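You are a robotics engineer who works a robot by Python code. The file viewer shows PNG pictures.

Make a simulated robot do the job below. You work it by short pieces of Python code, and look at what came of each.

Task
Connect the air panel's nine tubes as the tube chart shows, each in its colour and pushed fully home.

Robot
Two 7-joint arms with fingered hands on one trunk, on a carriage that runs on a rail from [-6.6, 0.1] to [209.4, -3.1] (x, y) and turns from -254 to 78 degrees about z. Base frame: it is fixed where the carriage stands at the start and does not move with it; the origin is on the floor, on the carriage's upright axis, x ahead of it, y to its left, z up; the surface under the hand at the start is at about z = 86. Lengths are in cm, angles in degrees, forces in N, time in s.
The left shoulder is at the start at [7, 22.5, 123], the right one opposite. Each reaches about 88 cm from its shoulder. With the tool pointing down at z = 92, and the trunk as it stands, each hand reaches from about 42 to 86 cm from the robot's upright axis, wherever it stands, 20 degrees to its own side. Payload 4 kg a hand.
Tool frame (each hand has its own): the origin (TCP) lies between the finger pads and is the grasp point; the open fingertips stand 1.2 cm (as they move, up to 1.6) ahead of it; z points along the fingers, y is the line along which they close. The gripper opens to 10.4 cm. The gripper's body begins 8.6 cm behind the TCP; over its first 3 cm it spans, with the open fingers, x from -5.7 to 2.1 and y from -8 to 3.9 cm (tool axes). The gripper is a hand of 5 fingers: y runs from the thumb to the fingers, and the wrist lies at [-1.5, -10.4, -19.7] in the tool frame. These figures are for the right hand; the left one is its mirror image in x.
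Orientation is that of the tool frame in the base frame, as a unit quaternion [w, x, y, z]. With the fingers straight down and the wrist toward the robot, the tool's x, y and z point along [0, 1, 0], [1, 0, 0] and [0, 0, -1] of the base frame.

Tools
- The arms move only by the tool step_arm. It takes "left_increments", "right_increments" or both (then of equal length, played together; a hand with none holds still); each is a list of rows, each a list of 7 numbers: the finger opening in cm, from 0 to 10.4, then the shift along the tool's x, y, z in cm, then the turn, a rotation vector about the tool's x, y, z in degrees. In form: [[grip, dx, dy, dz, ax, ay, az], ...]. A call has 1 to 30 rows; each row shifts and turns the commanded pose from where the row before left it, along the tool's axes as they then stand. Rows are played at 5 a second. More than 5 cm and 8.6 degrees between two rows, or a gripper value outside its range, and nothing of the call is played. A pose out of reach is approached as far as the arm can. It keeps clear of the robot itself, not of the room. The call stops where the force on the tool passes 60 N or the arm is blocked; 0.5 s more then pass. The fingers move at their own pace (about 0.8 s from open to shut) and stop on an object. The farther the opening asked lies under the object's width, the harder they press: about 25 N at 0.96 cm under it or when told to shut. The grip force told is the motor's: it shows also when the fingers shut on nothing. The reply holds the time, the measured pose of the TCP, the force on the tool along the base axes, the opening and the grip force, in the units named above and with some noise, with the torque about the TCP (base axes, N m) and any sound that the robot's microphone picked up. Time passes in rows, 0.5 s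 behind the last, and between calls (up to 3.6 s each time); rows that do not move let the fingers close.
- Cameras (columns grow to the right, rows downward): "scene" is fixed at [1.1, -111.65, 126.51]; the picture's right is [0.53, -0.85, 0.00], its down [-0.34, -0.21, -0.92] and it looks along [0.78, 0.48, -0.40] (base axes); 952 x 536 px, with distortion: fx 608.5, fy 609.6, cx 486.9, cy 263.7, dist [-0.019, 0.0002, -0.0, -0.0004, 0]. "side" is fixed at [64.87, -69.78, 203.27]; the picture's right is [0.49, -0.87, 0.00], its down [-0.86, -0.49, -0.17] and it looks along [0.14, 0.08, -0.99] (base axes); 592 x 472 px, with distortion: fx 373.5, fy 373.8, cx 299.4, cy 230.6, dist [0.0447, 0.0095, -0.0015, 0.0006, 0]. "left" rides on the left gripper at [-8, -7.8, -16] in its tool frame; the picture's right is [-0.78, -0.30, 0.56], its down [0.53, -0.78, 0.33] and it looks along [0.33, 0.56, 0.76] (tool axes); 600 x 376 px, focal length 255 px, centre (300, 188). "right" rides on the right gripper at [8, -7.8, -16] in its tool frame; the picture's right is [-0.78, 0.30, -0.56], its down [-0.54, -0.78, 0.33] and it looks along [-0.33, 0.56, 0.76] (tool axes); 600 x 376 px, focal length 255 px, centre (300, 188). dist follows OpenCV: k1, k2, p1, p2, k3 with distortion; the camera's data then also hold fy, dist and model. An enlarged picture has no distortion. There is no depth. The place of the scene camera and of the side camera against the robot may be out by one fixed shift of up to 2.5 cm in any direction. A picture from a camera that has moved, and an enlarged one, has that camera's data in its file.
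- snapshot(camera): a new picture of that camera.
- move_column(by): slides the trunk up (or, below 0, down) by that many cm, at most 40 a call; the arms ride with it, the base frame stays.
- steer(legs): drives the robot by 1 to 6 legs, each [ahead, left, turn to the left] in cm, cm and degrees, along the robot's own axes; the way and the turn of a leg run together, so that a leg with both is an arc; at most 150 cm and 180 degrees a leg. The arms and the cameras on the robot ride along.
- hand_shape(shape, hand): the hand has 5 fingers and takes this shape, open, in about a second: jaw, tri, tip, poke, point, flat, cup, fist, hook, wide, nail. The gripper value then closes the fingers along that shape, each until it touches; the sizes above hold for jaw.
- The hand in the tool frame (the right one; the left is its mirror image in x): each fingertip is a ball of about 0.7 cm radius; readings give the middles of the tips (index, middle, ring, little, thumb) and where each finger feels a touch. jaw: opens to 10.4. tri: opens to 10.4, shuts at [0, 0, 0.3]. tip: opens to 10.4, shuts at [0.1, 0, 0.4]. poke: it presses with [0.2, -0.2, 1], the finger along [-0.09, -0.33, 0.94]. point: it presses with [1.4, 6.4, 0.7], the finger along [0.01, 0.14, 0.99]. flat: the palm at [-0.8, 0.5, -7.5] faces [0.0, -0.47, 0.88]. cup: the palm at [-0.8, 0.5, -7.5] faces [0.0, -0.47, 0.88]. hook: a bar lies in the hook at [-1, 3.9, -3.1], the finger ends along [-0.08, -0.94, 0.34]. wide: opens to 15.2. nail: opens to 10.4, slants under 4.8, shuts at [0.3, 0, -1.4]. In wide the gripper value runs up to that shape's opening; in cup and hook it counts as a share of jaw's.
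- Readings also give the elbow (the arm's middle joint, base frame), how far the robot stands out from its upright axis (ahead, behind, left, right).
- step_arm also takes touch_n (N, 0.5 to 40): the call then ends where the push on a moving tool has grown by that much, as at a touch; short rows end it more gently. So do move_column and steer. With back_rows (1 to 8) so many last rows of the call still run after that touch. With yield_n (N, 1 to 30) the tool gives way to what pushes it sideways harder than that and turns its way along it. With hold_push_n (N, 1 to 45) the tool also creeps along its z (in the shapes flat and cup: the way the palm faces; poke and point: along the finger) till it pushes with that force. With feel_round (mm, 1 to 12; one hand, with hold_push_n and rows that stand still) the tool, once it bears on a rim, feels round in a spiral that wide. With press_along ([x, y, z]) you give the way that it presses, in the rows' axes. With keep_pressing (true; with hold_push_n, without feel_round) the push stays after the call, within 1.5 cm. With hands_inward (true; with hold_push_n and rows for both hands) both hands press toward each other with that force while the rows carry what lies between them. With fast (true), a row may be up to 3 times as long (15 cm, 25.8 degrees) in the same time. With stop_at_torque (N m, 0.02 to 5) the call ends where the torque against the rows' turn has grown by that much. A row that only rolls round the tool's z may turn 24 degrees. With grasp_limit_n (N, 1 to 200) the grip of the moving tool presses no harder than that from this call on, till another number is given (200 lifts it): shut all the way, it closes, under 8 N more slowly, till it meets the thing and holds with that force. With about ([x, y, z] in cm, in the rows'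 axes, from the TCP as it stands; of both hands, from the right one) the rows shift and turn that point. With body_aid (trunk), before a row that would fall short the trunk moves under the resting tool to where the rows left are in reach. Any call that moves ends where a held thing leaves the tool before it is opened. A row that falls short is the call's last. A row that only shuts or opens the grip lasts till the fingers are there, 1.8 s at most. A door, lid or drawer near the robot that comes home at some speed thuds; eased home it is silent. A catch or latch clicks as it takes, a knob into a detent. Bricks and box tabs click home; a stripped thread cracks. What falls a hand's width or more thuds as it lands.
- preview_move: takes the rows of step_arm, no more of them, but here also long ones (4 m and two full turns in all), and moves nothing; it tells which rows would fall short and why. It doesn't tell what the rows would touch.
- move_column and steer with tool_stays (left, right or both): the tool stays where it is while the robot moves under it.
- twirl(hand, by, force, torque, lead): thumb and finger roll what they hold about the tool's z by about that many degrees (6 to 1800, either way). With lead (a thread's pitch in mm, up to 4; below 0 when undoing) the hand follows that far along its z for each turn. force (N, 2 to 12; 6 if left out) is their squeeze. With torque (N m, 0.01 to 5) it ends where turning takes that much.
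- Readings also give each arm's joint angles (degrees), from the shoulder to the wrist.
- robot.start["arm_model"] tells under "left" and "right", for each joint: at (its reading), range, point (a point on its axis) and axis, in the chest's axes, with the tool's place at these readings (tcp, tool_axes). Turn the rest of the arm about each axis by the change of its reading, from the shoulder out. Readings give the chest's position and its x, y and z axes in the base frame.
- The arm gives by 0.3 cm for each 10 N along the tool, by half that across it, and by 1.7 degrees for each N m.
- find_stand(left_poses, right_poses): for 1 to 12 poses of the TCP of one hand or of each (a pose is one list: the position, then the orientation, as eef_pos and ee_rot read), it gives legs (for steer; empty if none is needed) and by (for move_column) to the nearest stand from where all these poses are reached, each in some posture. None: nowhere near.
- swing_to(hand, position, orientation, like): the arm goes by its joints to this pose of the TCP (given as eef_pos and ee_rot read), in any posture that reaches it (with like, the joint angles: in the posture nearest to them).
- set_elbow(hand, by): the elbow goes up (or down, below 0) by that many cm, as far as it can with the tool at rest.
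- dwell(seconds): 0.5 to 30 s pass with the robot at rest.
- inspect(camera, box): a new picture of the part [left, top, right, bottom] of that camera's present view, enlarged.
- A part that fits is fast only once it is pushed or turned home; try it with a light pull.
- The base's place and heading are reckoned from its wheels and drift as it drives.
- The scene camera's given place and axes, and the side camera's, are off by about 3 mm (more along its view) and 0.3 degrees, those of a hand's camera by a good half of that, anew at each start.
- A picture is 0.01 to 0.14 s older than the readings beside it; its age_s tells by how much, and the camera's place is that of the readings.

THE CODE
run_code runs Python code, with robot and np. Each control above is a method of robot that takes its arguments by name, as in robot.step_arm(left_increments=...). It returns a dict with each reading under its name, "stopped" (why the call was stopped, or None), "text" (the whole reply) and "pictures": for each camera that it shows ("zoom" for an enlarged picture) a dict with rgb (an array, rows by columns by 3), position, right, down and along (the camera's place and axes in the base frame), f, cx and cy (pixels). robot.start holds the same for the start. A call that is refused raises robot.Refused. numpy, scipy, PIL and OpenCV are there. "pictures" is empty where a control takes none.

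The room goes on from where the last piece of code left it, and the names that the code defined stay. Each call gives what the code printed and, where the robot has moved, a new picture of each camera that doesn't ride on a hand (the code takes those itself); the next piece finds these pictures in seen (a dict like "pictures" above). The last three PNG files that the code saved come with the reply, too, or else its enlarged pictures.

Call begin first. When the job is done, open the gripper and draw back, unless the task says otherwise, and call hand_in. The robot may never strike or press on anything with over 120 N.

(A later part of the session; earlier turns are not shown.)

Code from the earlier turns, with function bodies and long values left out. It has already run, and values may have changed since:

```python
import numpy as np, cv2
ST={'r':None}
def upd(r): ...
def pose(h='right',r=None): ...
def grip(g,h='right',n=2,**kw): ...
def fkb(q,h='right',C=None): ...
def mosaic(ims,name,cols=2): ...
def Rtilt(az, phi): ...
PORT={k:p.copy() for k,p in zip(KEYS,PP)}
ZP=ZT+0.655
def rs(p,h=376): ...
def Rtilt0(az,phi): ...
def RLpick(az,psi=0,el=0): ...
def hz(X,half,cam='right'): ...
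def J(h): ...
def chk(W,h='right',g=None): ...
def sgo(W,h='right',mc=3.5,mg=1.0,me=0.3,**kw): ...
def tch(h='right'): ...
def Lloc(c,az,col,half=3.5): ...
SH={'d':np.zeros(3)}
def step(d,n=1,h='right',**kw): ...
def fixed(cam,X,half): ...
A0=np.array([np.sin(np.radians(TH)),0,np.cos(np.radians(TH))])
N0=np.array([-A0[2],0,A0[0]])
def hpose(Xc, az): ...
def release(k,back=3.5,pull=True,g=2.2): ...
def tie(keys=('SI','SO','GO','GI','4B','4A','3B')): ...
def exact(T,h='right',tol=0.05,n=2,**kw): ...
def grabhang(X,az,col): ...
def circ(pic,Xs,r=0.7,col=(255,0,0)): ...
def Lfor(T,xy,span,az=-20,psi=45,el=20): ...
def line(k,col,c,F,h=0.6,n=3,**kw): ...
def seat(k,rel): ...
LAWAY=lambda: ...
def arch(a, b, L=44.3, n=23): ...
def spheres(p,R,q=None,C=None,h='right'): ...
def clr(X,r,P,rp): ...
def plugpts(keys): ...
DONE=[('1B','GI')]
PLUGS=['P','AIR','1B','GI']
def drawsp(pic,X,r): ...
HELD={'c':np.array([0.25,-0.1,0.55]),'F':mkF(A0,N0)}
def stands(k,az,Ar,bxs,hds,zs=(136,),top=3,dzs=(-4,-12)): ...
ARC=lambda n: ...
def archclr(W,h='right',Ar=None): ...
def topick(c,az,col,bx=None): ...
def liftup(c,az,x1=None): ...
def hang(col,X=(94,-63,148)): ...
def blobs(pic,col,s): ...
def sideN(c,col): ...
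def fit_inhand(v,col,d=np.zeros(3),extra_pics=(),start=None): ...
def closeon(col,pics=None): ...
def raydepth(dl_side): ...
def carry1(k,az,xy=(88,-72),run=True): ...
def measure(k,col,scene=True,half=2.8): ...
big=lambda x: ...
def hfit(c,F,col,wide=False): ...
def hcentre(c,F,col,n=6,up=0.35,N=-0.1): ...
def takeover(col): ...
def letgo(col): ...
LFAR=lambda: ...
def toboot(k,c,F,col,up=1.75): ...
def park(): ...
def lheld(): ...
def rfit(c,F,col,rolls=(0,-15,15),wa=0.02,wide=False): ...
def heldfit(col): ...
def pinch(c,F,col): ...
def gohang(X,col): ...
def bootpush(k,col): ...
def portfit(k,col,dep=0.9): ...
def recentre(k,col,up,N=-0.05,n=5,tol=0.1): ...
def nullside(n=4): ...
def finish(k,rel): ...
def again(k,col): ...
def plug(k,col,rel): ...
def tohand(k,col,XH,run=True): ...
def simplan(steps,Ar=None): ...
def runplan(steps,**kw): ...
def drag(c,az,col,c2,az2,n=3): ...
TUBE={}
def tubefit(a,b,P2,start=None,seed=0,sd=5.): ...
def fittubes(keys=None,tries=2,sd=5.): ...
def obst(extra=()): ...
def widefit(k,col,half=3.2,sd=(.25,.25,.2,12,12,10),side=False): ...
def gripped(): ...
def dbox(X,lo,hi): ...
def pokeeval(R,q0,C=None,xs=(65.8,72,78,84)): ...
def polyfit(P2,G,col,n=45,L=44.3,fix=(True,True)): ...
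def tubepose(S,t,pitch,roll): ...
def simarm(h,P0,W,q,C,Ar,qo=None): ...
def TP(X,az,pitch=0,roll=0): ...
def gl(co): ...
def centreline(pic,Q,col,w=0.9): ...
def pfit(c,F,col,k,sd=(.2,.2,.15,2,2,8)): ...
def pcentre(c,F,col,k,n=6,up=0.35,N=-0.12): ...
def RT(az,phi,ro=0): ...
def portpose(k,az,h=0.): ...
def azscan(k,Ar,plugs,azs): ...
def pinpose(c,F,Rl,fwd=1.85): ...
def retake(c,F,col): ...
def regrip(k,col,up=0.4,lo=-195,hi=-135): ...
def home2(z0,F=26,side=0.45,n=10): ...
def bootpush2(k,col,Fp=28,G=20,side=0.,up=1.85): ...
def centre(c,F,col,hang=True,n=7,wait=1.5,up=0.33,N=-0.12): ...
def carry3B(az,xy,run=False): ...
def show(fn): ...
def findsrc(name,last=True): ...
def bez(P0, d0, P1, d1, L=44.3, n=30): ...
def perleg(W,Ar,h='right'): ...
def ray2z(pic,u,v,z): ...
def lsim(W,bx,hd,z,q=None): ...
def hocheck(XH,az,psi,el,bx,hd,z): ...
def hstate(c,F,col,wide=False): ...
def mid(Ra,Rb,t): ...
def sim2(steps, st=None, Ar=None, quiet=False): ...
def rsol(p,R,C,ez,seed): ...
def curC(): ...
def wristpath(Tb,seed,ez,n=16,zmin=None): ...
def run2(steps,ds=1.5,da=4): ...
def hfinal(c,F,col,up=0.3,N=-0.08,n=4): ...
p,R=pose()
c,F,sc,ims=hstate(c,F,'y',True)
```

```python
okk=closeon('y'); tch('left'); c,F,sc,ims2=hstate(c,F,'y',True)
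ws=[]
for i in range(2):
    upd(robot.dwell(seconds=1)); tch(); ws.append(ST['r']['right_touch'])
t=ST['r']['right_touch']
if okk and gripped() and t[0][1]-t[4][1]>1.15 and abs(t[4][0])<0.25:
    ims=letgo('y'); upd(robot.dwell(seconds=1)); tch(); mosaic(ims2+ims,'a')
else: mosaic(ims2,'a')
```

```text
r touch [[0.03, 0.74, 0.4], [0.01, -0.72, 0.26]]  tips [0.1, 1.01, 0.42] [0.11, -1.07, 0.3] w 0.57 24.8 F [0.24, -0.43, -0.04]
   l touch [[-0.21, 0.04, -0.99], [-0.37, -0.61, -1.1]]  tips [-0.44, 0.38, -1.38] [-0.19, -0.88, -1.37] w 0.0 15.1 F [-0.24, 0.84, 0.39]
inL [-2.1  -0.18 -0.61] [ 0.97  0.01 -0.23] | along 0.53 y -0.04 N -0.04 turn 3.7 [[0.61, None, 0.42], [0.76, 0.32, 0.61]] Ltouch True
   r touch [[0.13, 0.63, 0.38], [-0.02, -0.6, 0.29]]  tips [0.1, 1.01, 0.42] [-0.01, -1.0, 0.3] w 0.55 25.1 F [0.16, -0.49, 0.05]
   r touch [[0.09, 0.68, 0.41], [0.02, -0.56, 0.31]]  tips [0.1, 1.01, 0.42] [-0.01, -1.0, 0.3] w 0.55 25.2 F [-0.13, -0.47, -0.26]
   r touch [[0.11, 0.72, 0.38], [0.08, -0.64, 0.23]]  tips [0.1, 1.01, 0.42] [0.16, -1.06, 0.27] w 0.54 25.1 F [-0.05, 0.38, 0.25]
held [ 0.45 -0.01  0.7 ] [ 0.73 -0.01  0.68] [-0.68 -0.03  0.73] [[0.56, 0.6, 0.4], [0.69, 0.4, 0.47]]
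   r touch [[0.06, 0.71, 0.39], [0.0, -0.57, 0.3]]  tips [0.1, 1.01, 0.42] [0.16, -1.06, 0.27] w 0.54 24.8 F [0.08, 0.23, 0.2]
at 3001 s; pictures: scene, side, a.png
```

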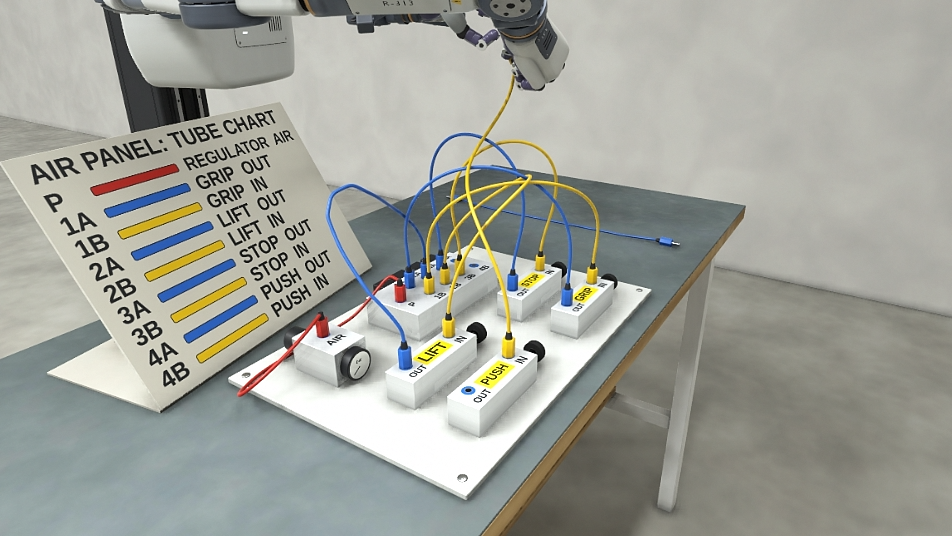

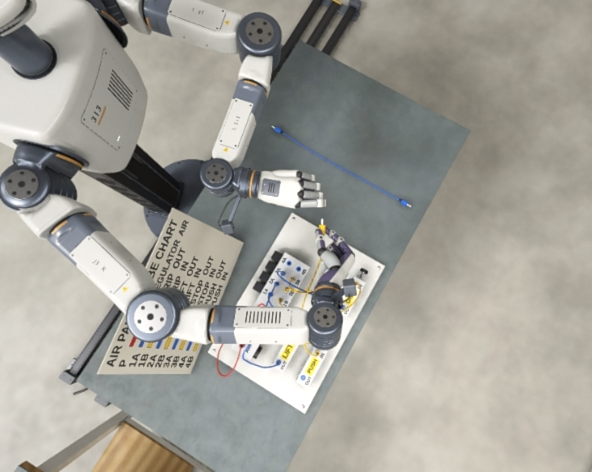

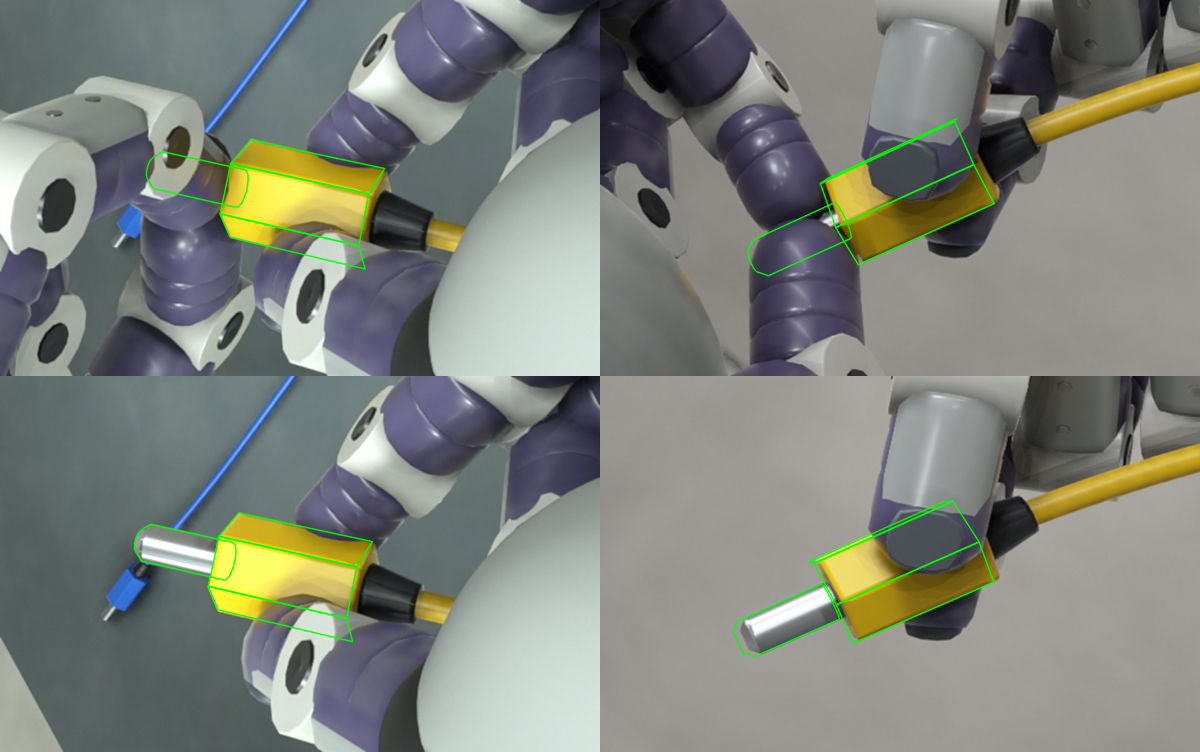

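```python
pL,RL=pose('left'); W=[(pL+[7,2,3],RL),(np.array([104,-52,124.]),RLpick(15,35,0))]; print(chk(W,'left')); sgo(W,'left'); tch()
p,R=pose(); cc=p+R@HELD['c']; print(cc,R@HELD['F'][:,2])
def cpose(X,R): return np.array(X,float)-R@HELD['c'],R
SH['d']=np.zeros(3); T=PORT['4B']; Rf=hpose(T,-160)[1]; Rb=Rtilt0(18,10)
PLN=[cpose([80,-66,118.5],mid(R,Rb,0.5)),('stand',86,-80,138),cpose([78.5,-65.5,113],Rb),('stand',99,-80,140),cpose([76.5,-65,107],mid(Rb,Rf,0.55)),hpose([75,-64.8,101],-160),hpose(T+[0.7,0.2,6],-160),hpose(T+[0,0,4.6],-160),hpose(T+[0,0,0.6],-160)]
simplan(PLN)
```

```text
{'chart': 16.8, 'err': 0.0, 'gap': 12.8, 'low': 121.2, 'jm': 13.6, 'q': [80, 43, -73, 130, 20, -89, 76], 'pv': 'every row is in reach'}
   r touch [[0.16, 0.74, 0.41], [0.07, -0.61, 0.32]]  tips [0.1, 1.01, 0.42] [0.16, -1.06, 0.27] w 0.54 24.5 F [0.5, -0.3, -0.1]
[ 80.5  -66.52 119.88] [0.79 0.47 0.4 ]
go    {'chart': 11.8, 'arch': 6.6, 'plugs': 22.3, 'gap': 27.3, 'q6': 63.0, 'jm': 25.7, 'err': -0.0} [97, 45, -93, 76, 115, -63, 35] el [ 43. -45. 134.]
stand {'chart': 14.3, 'arch': 8.7, 'plugs': 24.7, 'gap': 26.7, 'q6': 56.2, 'jm': 46.2, 'err': -0.0} [90, 44, -92, 72, 118, -62, 21] el [ 48. -41. 138.]
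go    {'chart': 19.6, 'arch': 7.6, 'plugs': 20.1, 'gap': 18.1, 'q6': 46.1, 'jm': 43.2, 'err': -0.0} [94, 51, -104, 99, 67, -46, 55] el [ 44. -39. 139.]
stand {'chart': 20.2, 'arch': 7.6, 'plugs': 20.1, 'gap': 18.1, 'q6': 39.7, 'jm': 41.6, 'err': -0.0} [92, 66, -105, 98, 79, -40, 33] el [ 51. -33. 140.]
go    {'chart': 18.4, 'arch': 7.1, 'plugs': 14.7, 'gap': 26.7, 'q6': 41.3, 'jm': 36.1, 'err': -0.0} [88, 58, -111, 106, 36, -58, 55] el [ 54. -36. 139.]
go    {'chart': 13.9, 'arch': 6.4, 'plugs': 9.0, 'gap': 27.7, 'q6': 61.3, 'jm': 28.2, 'err': -0.0} [79, 45, -119, 101, 14, -77, 62] el [ 60. -40. 134.]
go    {'chart': 11.6, 'arch': 3.4, 'plugs': 4.3, 'gap': 30.5, 'q6': 72.7, 'jm': 26.4, 'err': -0.0} [75, 46, -121, 96, 10, -73, 65] el [ 59. -40. 133.]
go    {'chart': 11.0, 'arch': 2.6, 'plugs': 2.9, 'gap': 32.5, 'q6': 71.0, 'jm': 26.0, 'err': -0.0} [74, 46, -121, 94, 9, -71, 66] el [ 59. -40. 132.]
go    {'chart': 9.7, 'arch': 2.4, 'plugs': 1.9, 'gap': 32.3, 'q6': 68.6, 'jm': 25.6, 'err': -0.0} [69, 42, -121, 87, 6, -69, 70] el [ 61. -40. 130.]
at 3003 s; pictures: scene, side
```

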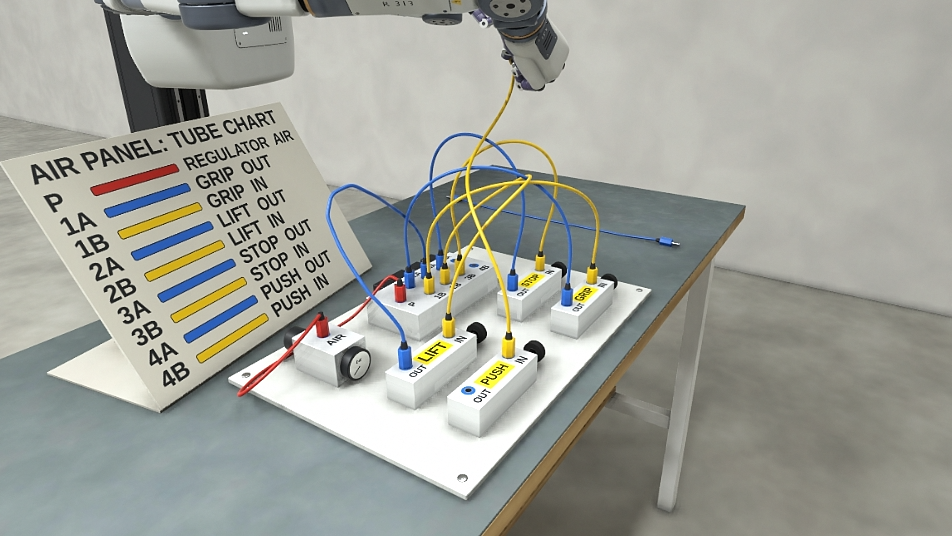

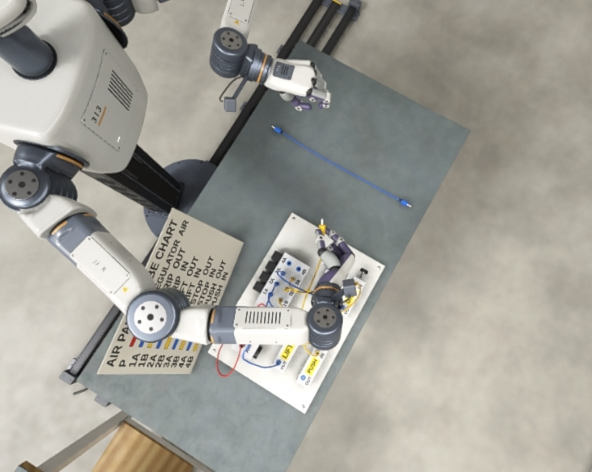

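```python
runplan(PLN[:4]); upd(robot.dwell(seconds=0.7)); tch(); a1=rs(fixed('scene',[66,-71,106],15))
runplan(PLN[4:5],touch_n=4); upd(robot.dwell(seconds=0.7)); tch(); a2=rs(fixed('scene',[66,-71,106],15))
p,R=pose(); mosaic([a1,a2,hz(p+R@HELD['c'],3.5),fixed('side',[64,-71,104],16)],'a')
```

```text
r touch [[0.05, 0.72, 0.47], [0.06, -0.56, 0.24]]  tips [0.1, 1.01, 0.42] [0.16, -1.06, 0.27] w 0.52 25.2 F [0.05, -0.19, -0.18]
   r touch [[0.1, 0.68, 0.4], [0.0, -0.63, 0.34]]  tips [0.1, 1.01, 0.42] [0.16, -1.06, 0.27] w 0.52 24.9 F [0.14, -0.46, 0.06]
at 3023 s; pictures: scene, side, a.png
```

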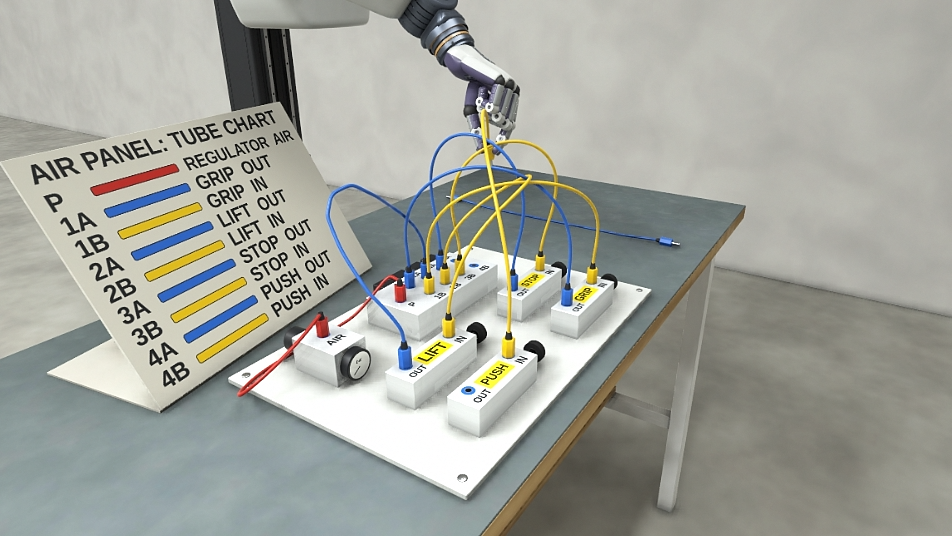

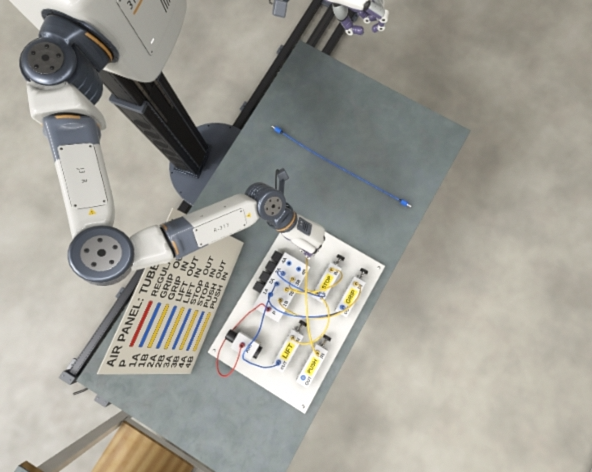

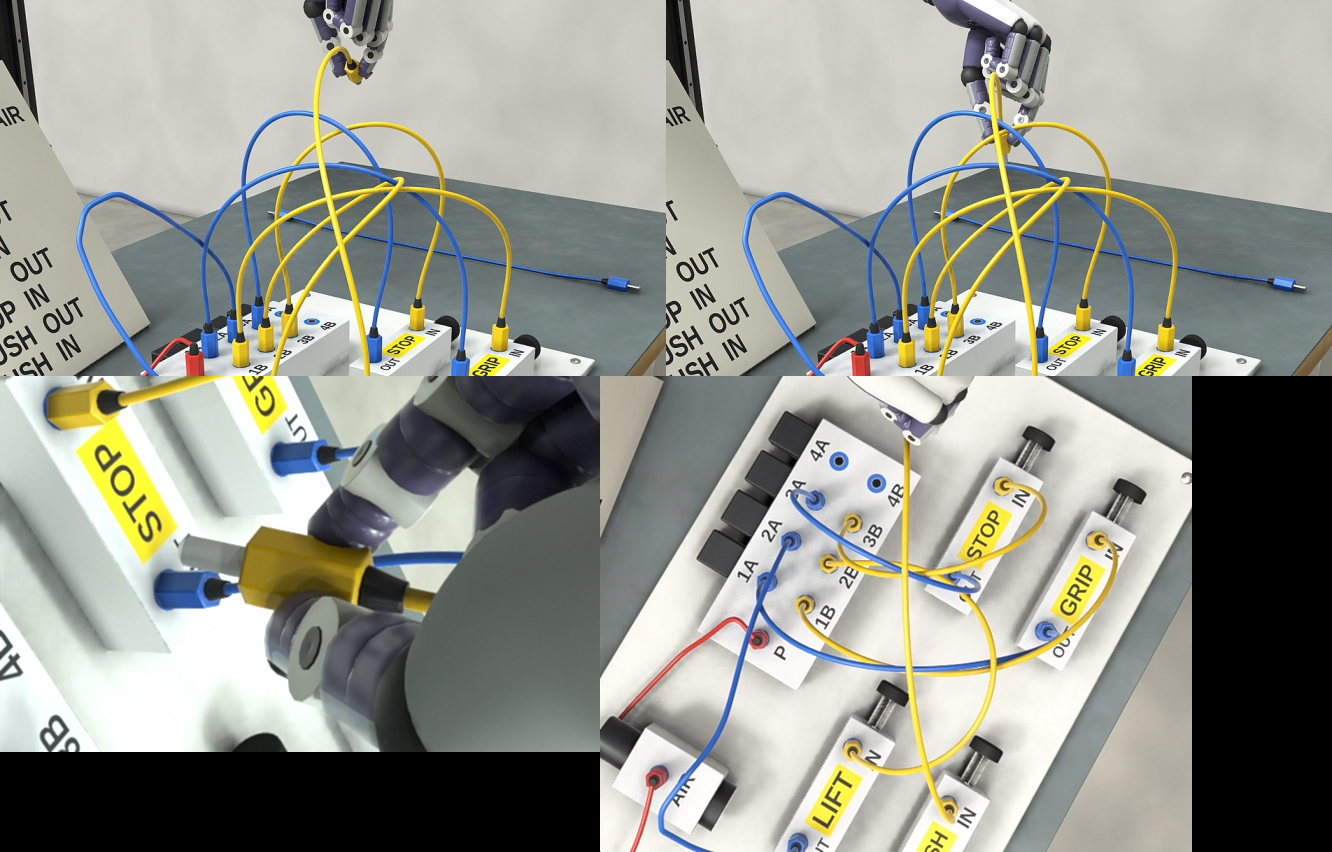

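```python
runplan([hpose([74.5,-65,102],-160)],touch_n=4); upd(robot.dwell(seconds=1)); tch(); a1=rs(fixed('scene',[66,-71,104],15)); p,R=pose(); h1=hz(p+R@HELD['c'],3.5)
runplan(PLN[6:7],touch_n=4); upd(robot.dwell(seconds=1)); tch(); a2=rs(fixed('scene',[66,-71,104],15))
p,R=pose(); mosaic([a1,a2,hz(p+R@HELD['c'],3.5),fixed('side',[64,-71,104],16)],'a')
```

```text
r touch [[0.07, 0.68, 0.4], [0.14, -0.6, 0.29]]  tips [0.1, 1.01, 0.42] [0.11, -1.15, 0.35] w 0.53 25.0 F [-0.01, 0.11, -0.12]
   r touch [[0.07, 0.73, 0.47], [0.08, -0.53, 0.32]]  tips [0.1, 1.01, 0.42] [0.11, -1.15, 0.35] w 0.53 25.2 F [-0.1, -0.04, 0.24]
at 3030 s; pictures: scene, side, a.png
```

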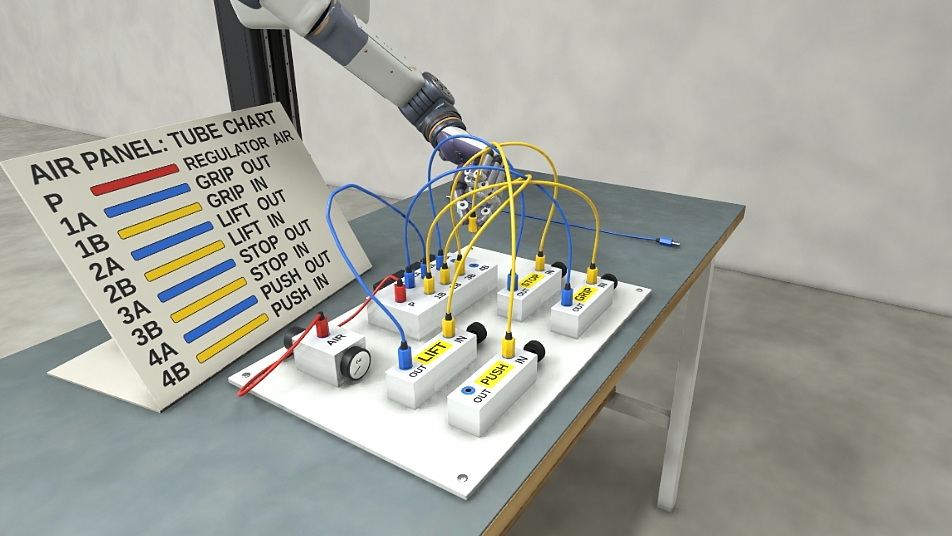

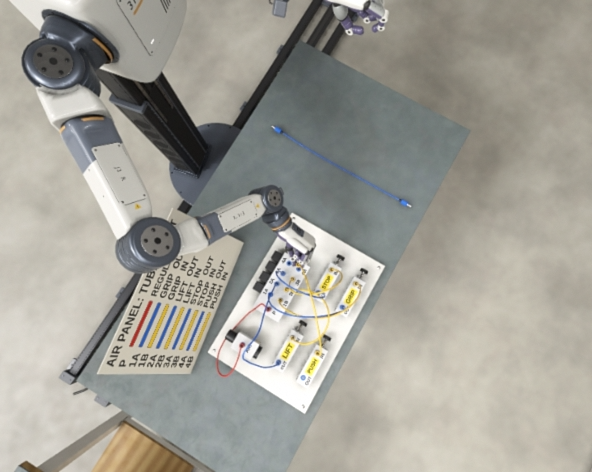

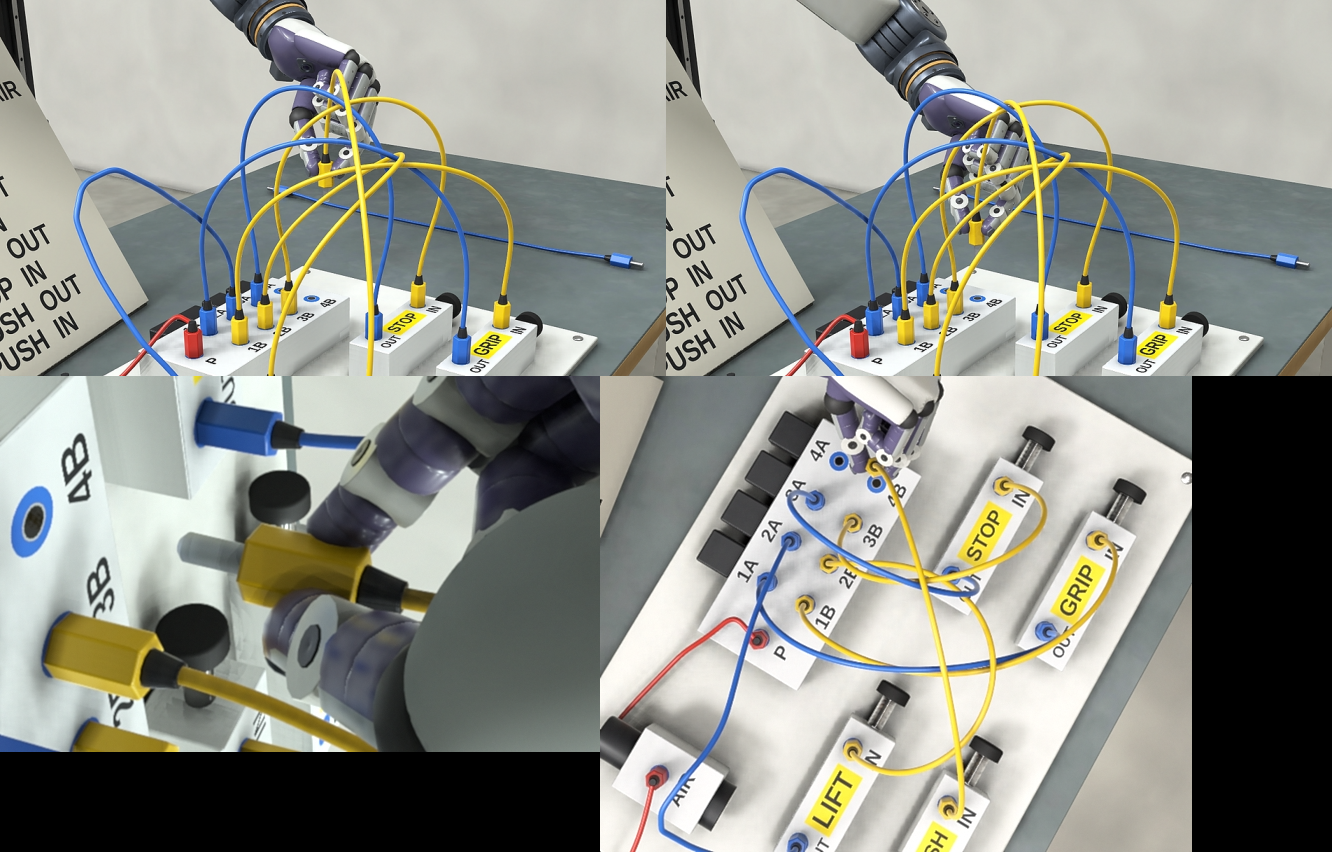

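```python
runplan(PLN[7:8],touch_n=4); upd(robot.dwell(seconds=1)); tch()
rel,c,F,ims=widefit('4B','y',sd=(.2,.2,.15,6,6,6))
rel,c,F,ims=line('4B','y',c,F); tch()
```

```text
r touch [[0.09, 0.74, 0.39], [0.03, -0.61, 0.28]]  tips [0.1, 1.01, 0.42] [0.01, -1.02, 0.23] w 0.52 24.7 F [0.35, -0.1, 0.06]
4B tip-port [-0.17  0.56  2.24] axis [-0.06  0.11 -0.99] in-hand [ 0.21 -0.13  0.46] [ 0.72 -0.13  0.68] [-0.68  0.01  0.73] [[0.47, 0.66, 0.41], [0.55, 0.4, 0.5]] ['4B', '4A']
4B tip-port [-0.3  -0.04  0.22] axis [-0.    0.01 -1.  ] rings ['4B'] d [-0.47 -0.02 -0.05] t 0 lat -0.08 margin 0.4 in-hand [ 0.57 -0.07  0.62] [ 0.72 -0.15  0.68] [[0.14, 0.19, 0.29]]
4B tip-port [ 0.59 -0.25  0.95] axis [ 0.06 -0.15 -0.99] rings ['4B'] d [-0.08  0.18 -0.05] t -0.1 lat 0.0 margin 26.4 in-hand [0.35 0.12 0.45] [0.73 0.   0.68] [[0.5, 0.66, 0.32]]
miss 0.31 0.3
4B tip-port [0.03 0.03 0.61] axis [ 0.01  0.01 -1.  ] rings ['4B'] d [-0.02  0.34 -0.02] t -0.08 lat 0.0 margin 19.9 in-hand [ 0.32 -0.05  0.52] [ 0.74 -0.01  0.67] [[0.54, 0.66, 0.36]]
   r touch [[0.15, 0.62, 0.39], [0.1, -0.64, 0.37]]  tips [0.1, 1.01, 0.42] [0.09, -1.07, 0.28] w 0.5 24.7 F [0.1, 0.3, -0.19]
at 3043 s; pictures: scene, side, 3915_zoom.png, 3919_zoom.png, 3920_zoom.png
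```

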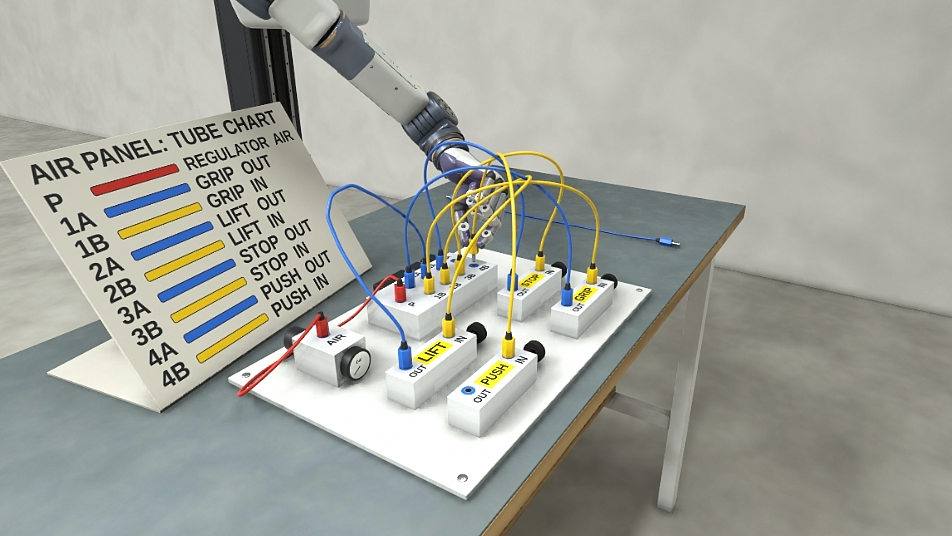

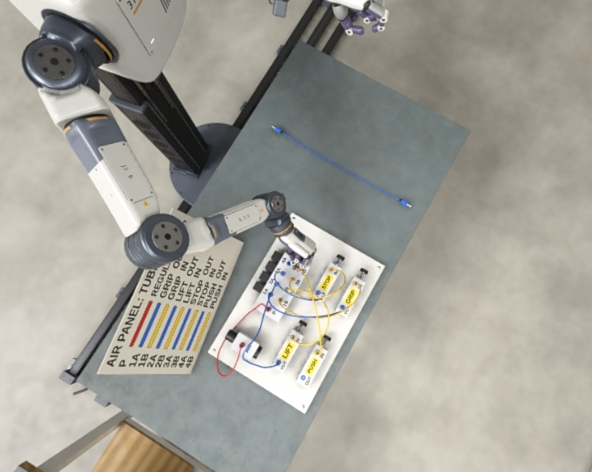

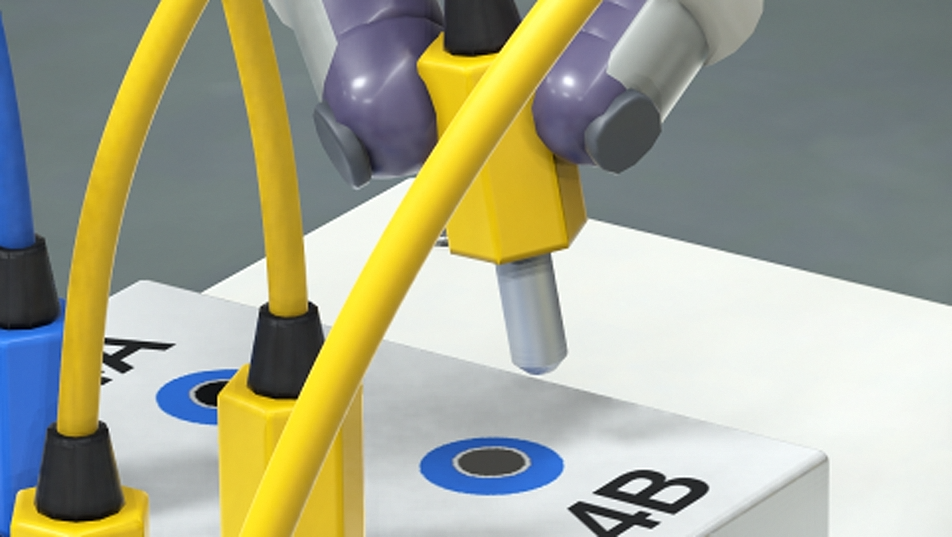

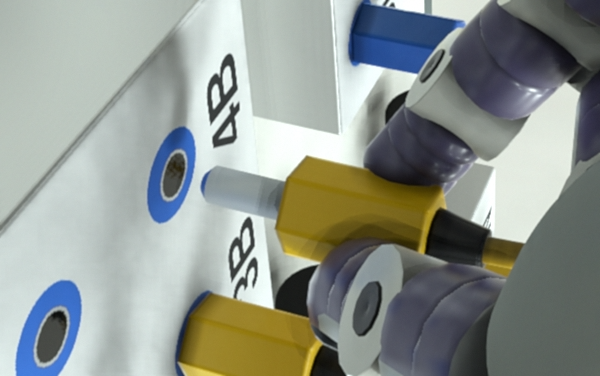

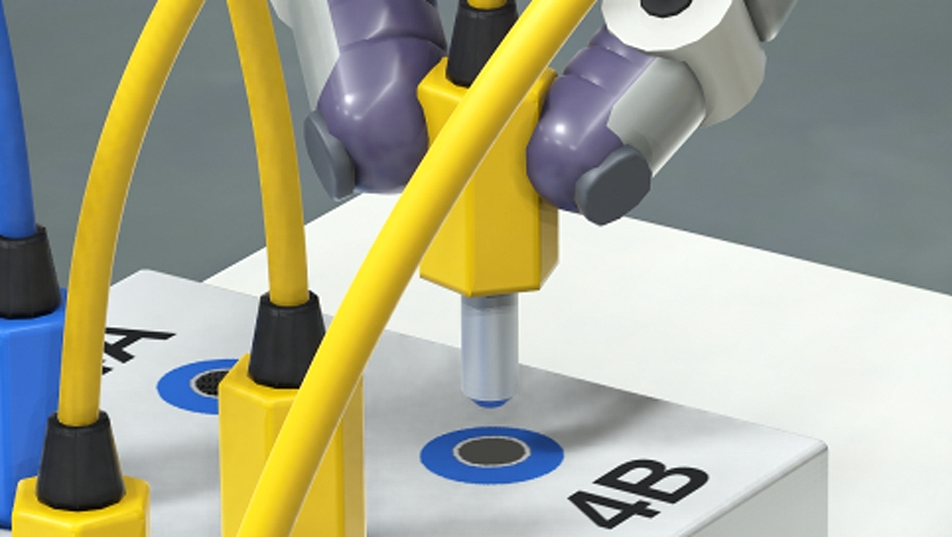

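```python
plug('4B','y',rel)
```

```text
STOPPED: stopped in row 9 (right hand): the force on the tool changed by as much as was asked; the commanded pose now lies on the row's line, as far along as the tool got
depth 0.79 [0.1, -1.0, 0.5]
depth 0.95 [-0.4, -0.9, 8.1] {} []
   r touch [[0.11, 0.56, 0.37], [-0.06, -0.57, 0.29]]  tips [0.1, 1.01, 0.42] [-0.08, -1.05, 0.33] w 0.5 25.0 F [0.23, -0.54, 5.33]
push 27 depth 2.18 [1.1, 3.6, 21.5] ['heard: snap']
   r touch [[0.12, 0.56, 0.38], [-0.49, -0.74, 0.19]]  tips [0.1, 1.01, 0.42] [-0.58, -1.09, 0.19] w 0.62 25.1 F [-0.45, 1.64, 17.93]
[ 1.62 -2.26  1.45]
HOME 4B
at 3056 s; pictures: scene, side, a.png
```

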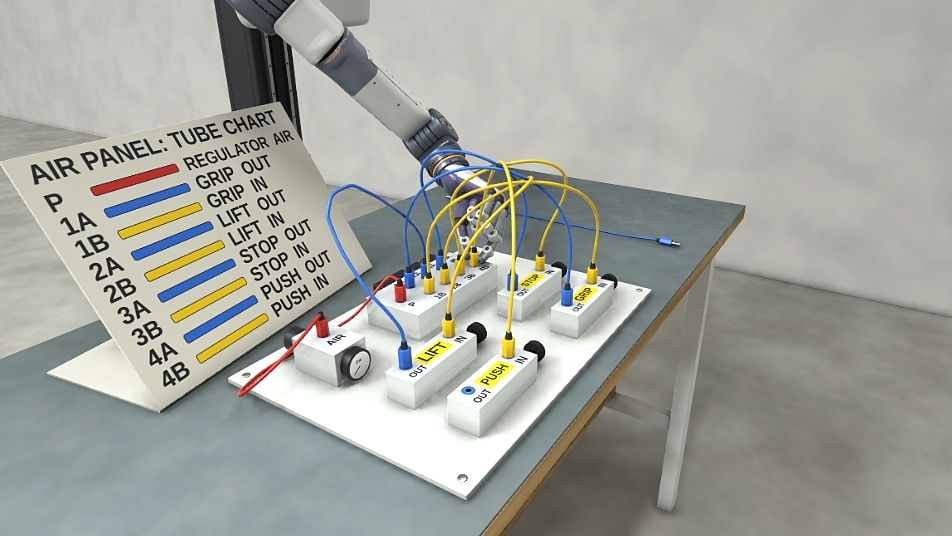

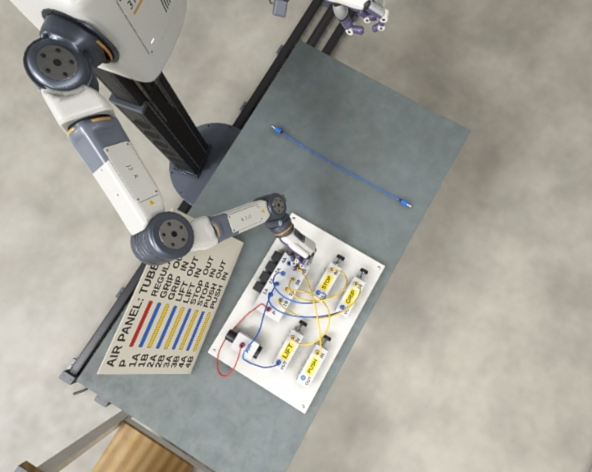

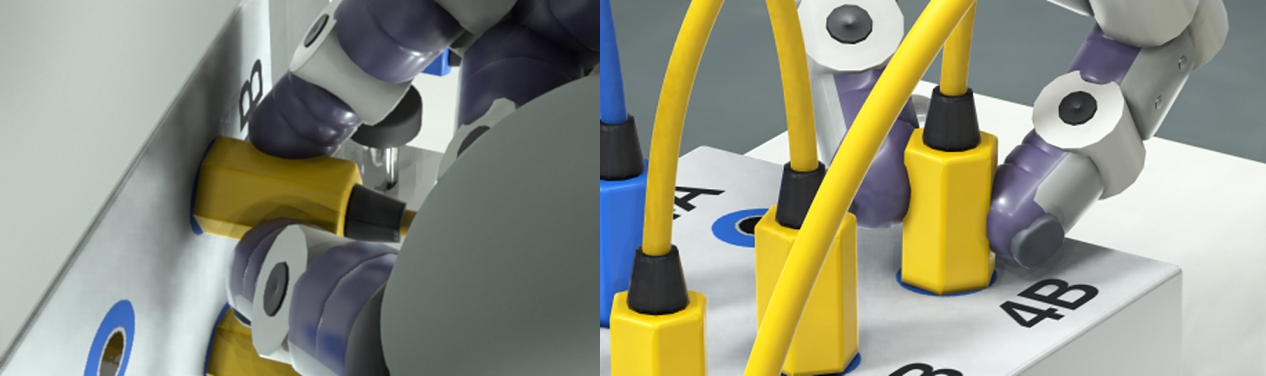

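```python
release('4B',g=2.2); PLUGS.append('4B'); DONE.append(('4B','PI'))
p,R=pose(); sgo([(p+[6,2,2],R),(np.array([92,-64,114.]),Rtilt(180,30))],g=2.6); upd(robot.dwell(seconds=2))
ims=fittubes(tries=3,sd=6.); mosaic(ims,'a')
```

```text
pull [3.35, -3.14, -0.1] rose -0.03
   r touch None  tips [-0.02, 1.9, 0.39] [-0.04, -1.9, 0.35] w 2.24 0.0 F [0.4, -0.8, 0.2]
miss 0.41 0.3
1B GI [0.11, 0.11, 0.11, 0.11] top [ 64.2 -78.  107.6]
1A GO [0.19, 0.19, 0.19, 0.19] top [ 61.5 -73.2 109.3]
2B LI [0.1, 0.1, 0.1, 0.1] top [ 62.7 -78.8 108.1]
2A LO [0.26, 0.26, 0.46, 0.25] top [ 47.8 -64.1 108.9]
3A SO [0.29, 0.29, 0.29, 0.29] top [ 63.2 -67.9 110.3]
3B SI [0.1, 0.1, 0.1, 0.1] top [ 67.9 -75.7 109.2]
4B PI [0.07, 0.07, 0.07] top [ 63.5 -74.9 109.6]
at 3067 s; pictures: scene, side, a.png
```

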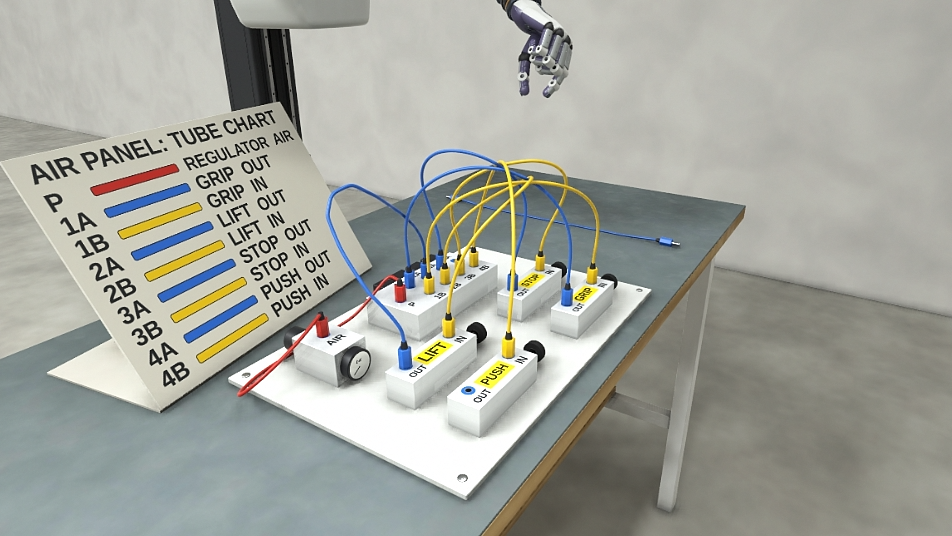

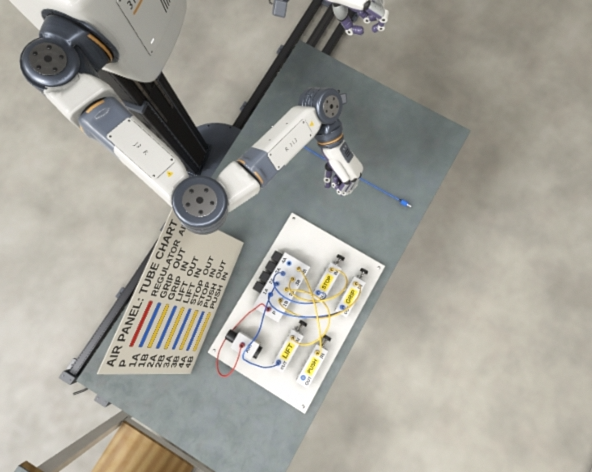

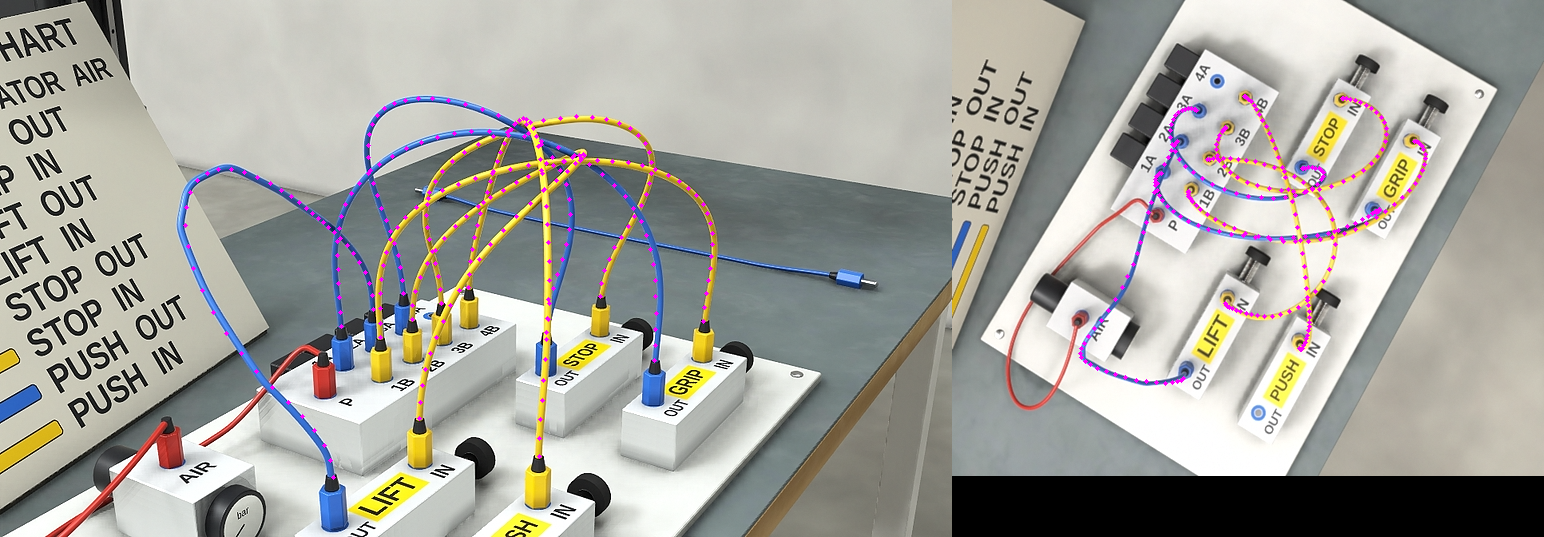

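```python
from scipy.optimize import minimize
for t in DONE: print(t,round(np.linalg.norm(np.diff(TUBE[t][1],axis=0),axis=1).sum(),1))
def crossings(Pn,Q):
    out=[]
    for i in range(len(Pn)-1):
        a,b=Pn[i],Pn[i+1]; d=b-a; c_,e_=Q[:-1],Q[1:]-Q[:-1]
        den=d[0]*e_[:,1]-d[1]*e_[:,0]; den[np.abs(den)<1e-9]=1e-9
        t=((c_[:,0]-a[0])*e_[:,1]-(c_[:,1]-a[1])*e_[:,0])/den; u=((c_[:,0]-a[0])*d[1]-(c_[:,1]-a[1])*d[0])/den
        for j in np.where((t>=0)&(t<1)&(u>=0)&(u<1))[0]: out.append((i+t[j],c_[j,2]+u[j]*e_[j,2],c_[j]+u[j]*e_[j]))
    return out
from scipy.spatial import ConvexHull
def overlen(mids):
    A=PORT['PO']+[0,0,3.05]; B=PORT['4A']+[0,0,3.05]; Pn=np.array([A]+[np.r_[m,0] for m in mids]+[B]); s_=np.r_[0,np.cumsum(np.linalg.norm(np.diff(Pn[:,:2],axis=0),axis=1))]
    pts=[(0,A[2]),(s_[-1],B[2])]; info=[]
    for t in DONE:
        for u,z,X in crossings(Pn,TUBE[t][1]): pts.append((np.interp(u,np.arange(len(s_)),s_),z+0.4)); info.append((t,X.round(1).tolist()))
    pts=np.array(pts+[(s_[-1]/2,50)]); H=ConvexHull(pts); v=sorted([i for i in H.vertices if pts[i,1]>60],key=lambda i:pts[i,0])
    return np.linalg.norm(np.diff(pts[v],axis=0),axis=1).sum(),info
res=[]
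for y1 in np.arange(-76,-56,1.0):
    for y2 in np.arange(-72,-56,1.0):
        L,info=overlen([(59,y1),(66,y2)]); res.append((round(L,1),y1,y2,info))
res.sort(key=lambda t:t[0])
for r_ in res[:4]: print(r_)
print(overlen([(59,-71),(66,-66)]))
print(TUBE[('3A','SO')][1][:22:2].round(1)); print(TUBE[('1A','GO')][1][:20:2].round(1)); print(TUBE[('2A','LO')][1][:18:2].round(1))
```

```text
('1B', 'GI') 44.3
('1A', 'GO') 44.2
('2B', 'LI') 44.2
('2A', 'LO') 44.2
('3A', 'SO') 44.0
('3B', 'SI') 44.2
('4B', 'PI') 44.2
(np.float64(41.0), np.float64(-63.0), np.float64(-60.0), [(('1A', 'GO'), [59.7, -62.7, 102.1]), (('2A', 'LO'), [61.6, -61.9, 99.5])])
(np.float64(41.4), np.float64(-63.0), np.float64(-59.0), [(('1A', 'GO'), [59.8, -62.6, 101.8]), (('2A', 'LO'), [60.6, -62.1, 100.5])])
(np.float64(41.4), np.float64(-62.0), np.float64(-60.0), [(('1A', 'GO'), [60.6, -61.5, 97.5]), (('2A', 'LO'), [58.5, -62.6, 102.2])])
(np.float64(41.8), np.float64(-63.0), np.float64(-58.0), [(('1A', 'GO'), [59.9, -62.4, 101.3]), (('2A', 'LO'), [60.1, -62.2, 100.9])])
(np.float64(48.4783136478504), [(('1B', 'GI'), [60.4, -70.0, 105.1]), (('1A', 'GO'), [60.1, -70.2, 108.8]), (('2B', 'LI'), [54.1, -74.7, 100.1]), (('2B', 'LI'), [65.4, -66.4, 99.3]), (('3A', 'SO'), [63.2, -68.0, 110.3]), (('3B', 'SI'), [64.7, -66.9, 104.4]), (('3B', 'SI'), [67.4, -64.9, 97.3])])
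[[ 68.1 -61.5  94. ]
 [ 68.  -61.4  96.1]
 [ 67.8 -61.   97.9]
 [ 67.3 -60.7  99.8]
 [ 66.6 -60.6 101.8]
 [ 65.6 -60.8 104. ]
 [ 64.6 -61.5 106. ]
 [ 63.8 -62.6 107.9]
 [ 63.2 -64.1 109.2]
 [ 63.  -65.9 110. ]
 [ 63.2 -67.9 110.3]]
[[ 60.9 -61.4  93.9]
 [ 60.8 -61.4  96.2]
 [ 60.5 -61.7  98.4]
 [ 60.  -62.1 100.6]
 [ 59.6 -63.  102.7]
 [ 59.2 -64.2 104.5]
 [ 59.1 -65.7 106.1]
 [ 59.3 -67.4 107.5]
 [ 59.8 -69.3 108.5]
 [ 60.5 -71.2 109.1]]
[[ 64.5 -61.4  94. ]
 [ 64.  -61.5  96.1]
 [ 62.8 -61.7  98.2]
 [ 61.2 -61.9 100. ]
 [ 59.5 -62.4 101.5]
 [ 57.8 -62.9 102.7]
 [ 56.1 -63.4 103.9]
 [ 54.4 -63.9 105.2]
 [ 52.5 -64.3 106.5]]
at 3067 s; pictures: none, as the robot has not moved
```

```python
sgo([(np.array([84,-64,126.]),Rtilt(-170,45))]); park()
print(J('right').round(),fkb(J('right'),'right')[2][3])
c=np.array([108.65,-36.45,ZP]); W=topick(c,90,'b',bx=65)
sgo(W,'left',g=1.7); c,az,v=Lloc(c,90,'b'); mosaic([v],'a')
```

```text
miss 0.35 0.2
arch 13.9 at 14/18, plugs 30.0
[  98.   80. -100.  116.   31.  -76.   22.] [ 46.91 -25.71 140.38]
{'chart': np.float64(18.7), 'err': 0, 'gap': np.float64(32.9), 'low': np.float64(119.0)}
{'chart': 19.6, 'err': 0.0, 'gap': 33.0, 'low': 91.3, 'jm': 14.2, 'q': [34, 52, -80, 99, 23, -90, 141], 'pv': 'every row is in reach'} arch 27.1 at 1/29, plugs 30.6
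located [108.63 -36.68  86.61] 86.6 0.018
at 3079 s; pictures: scene, side, a.png
```

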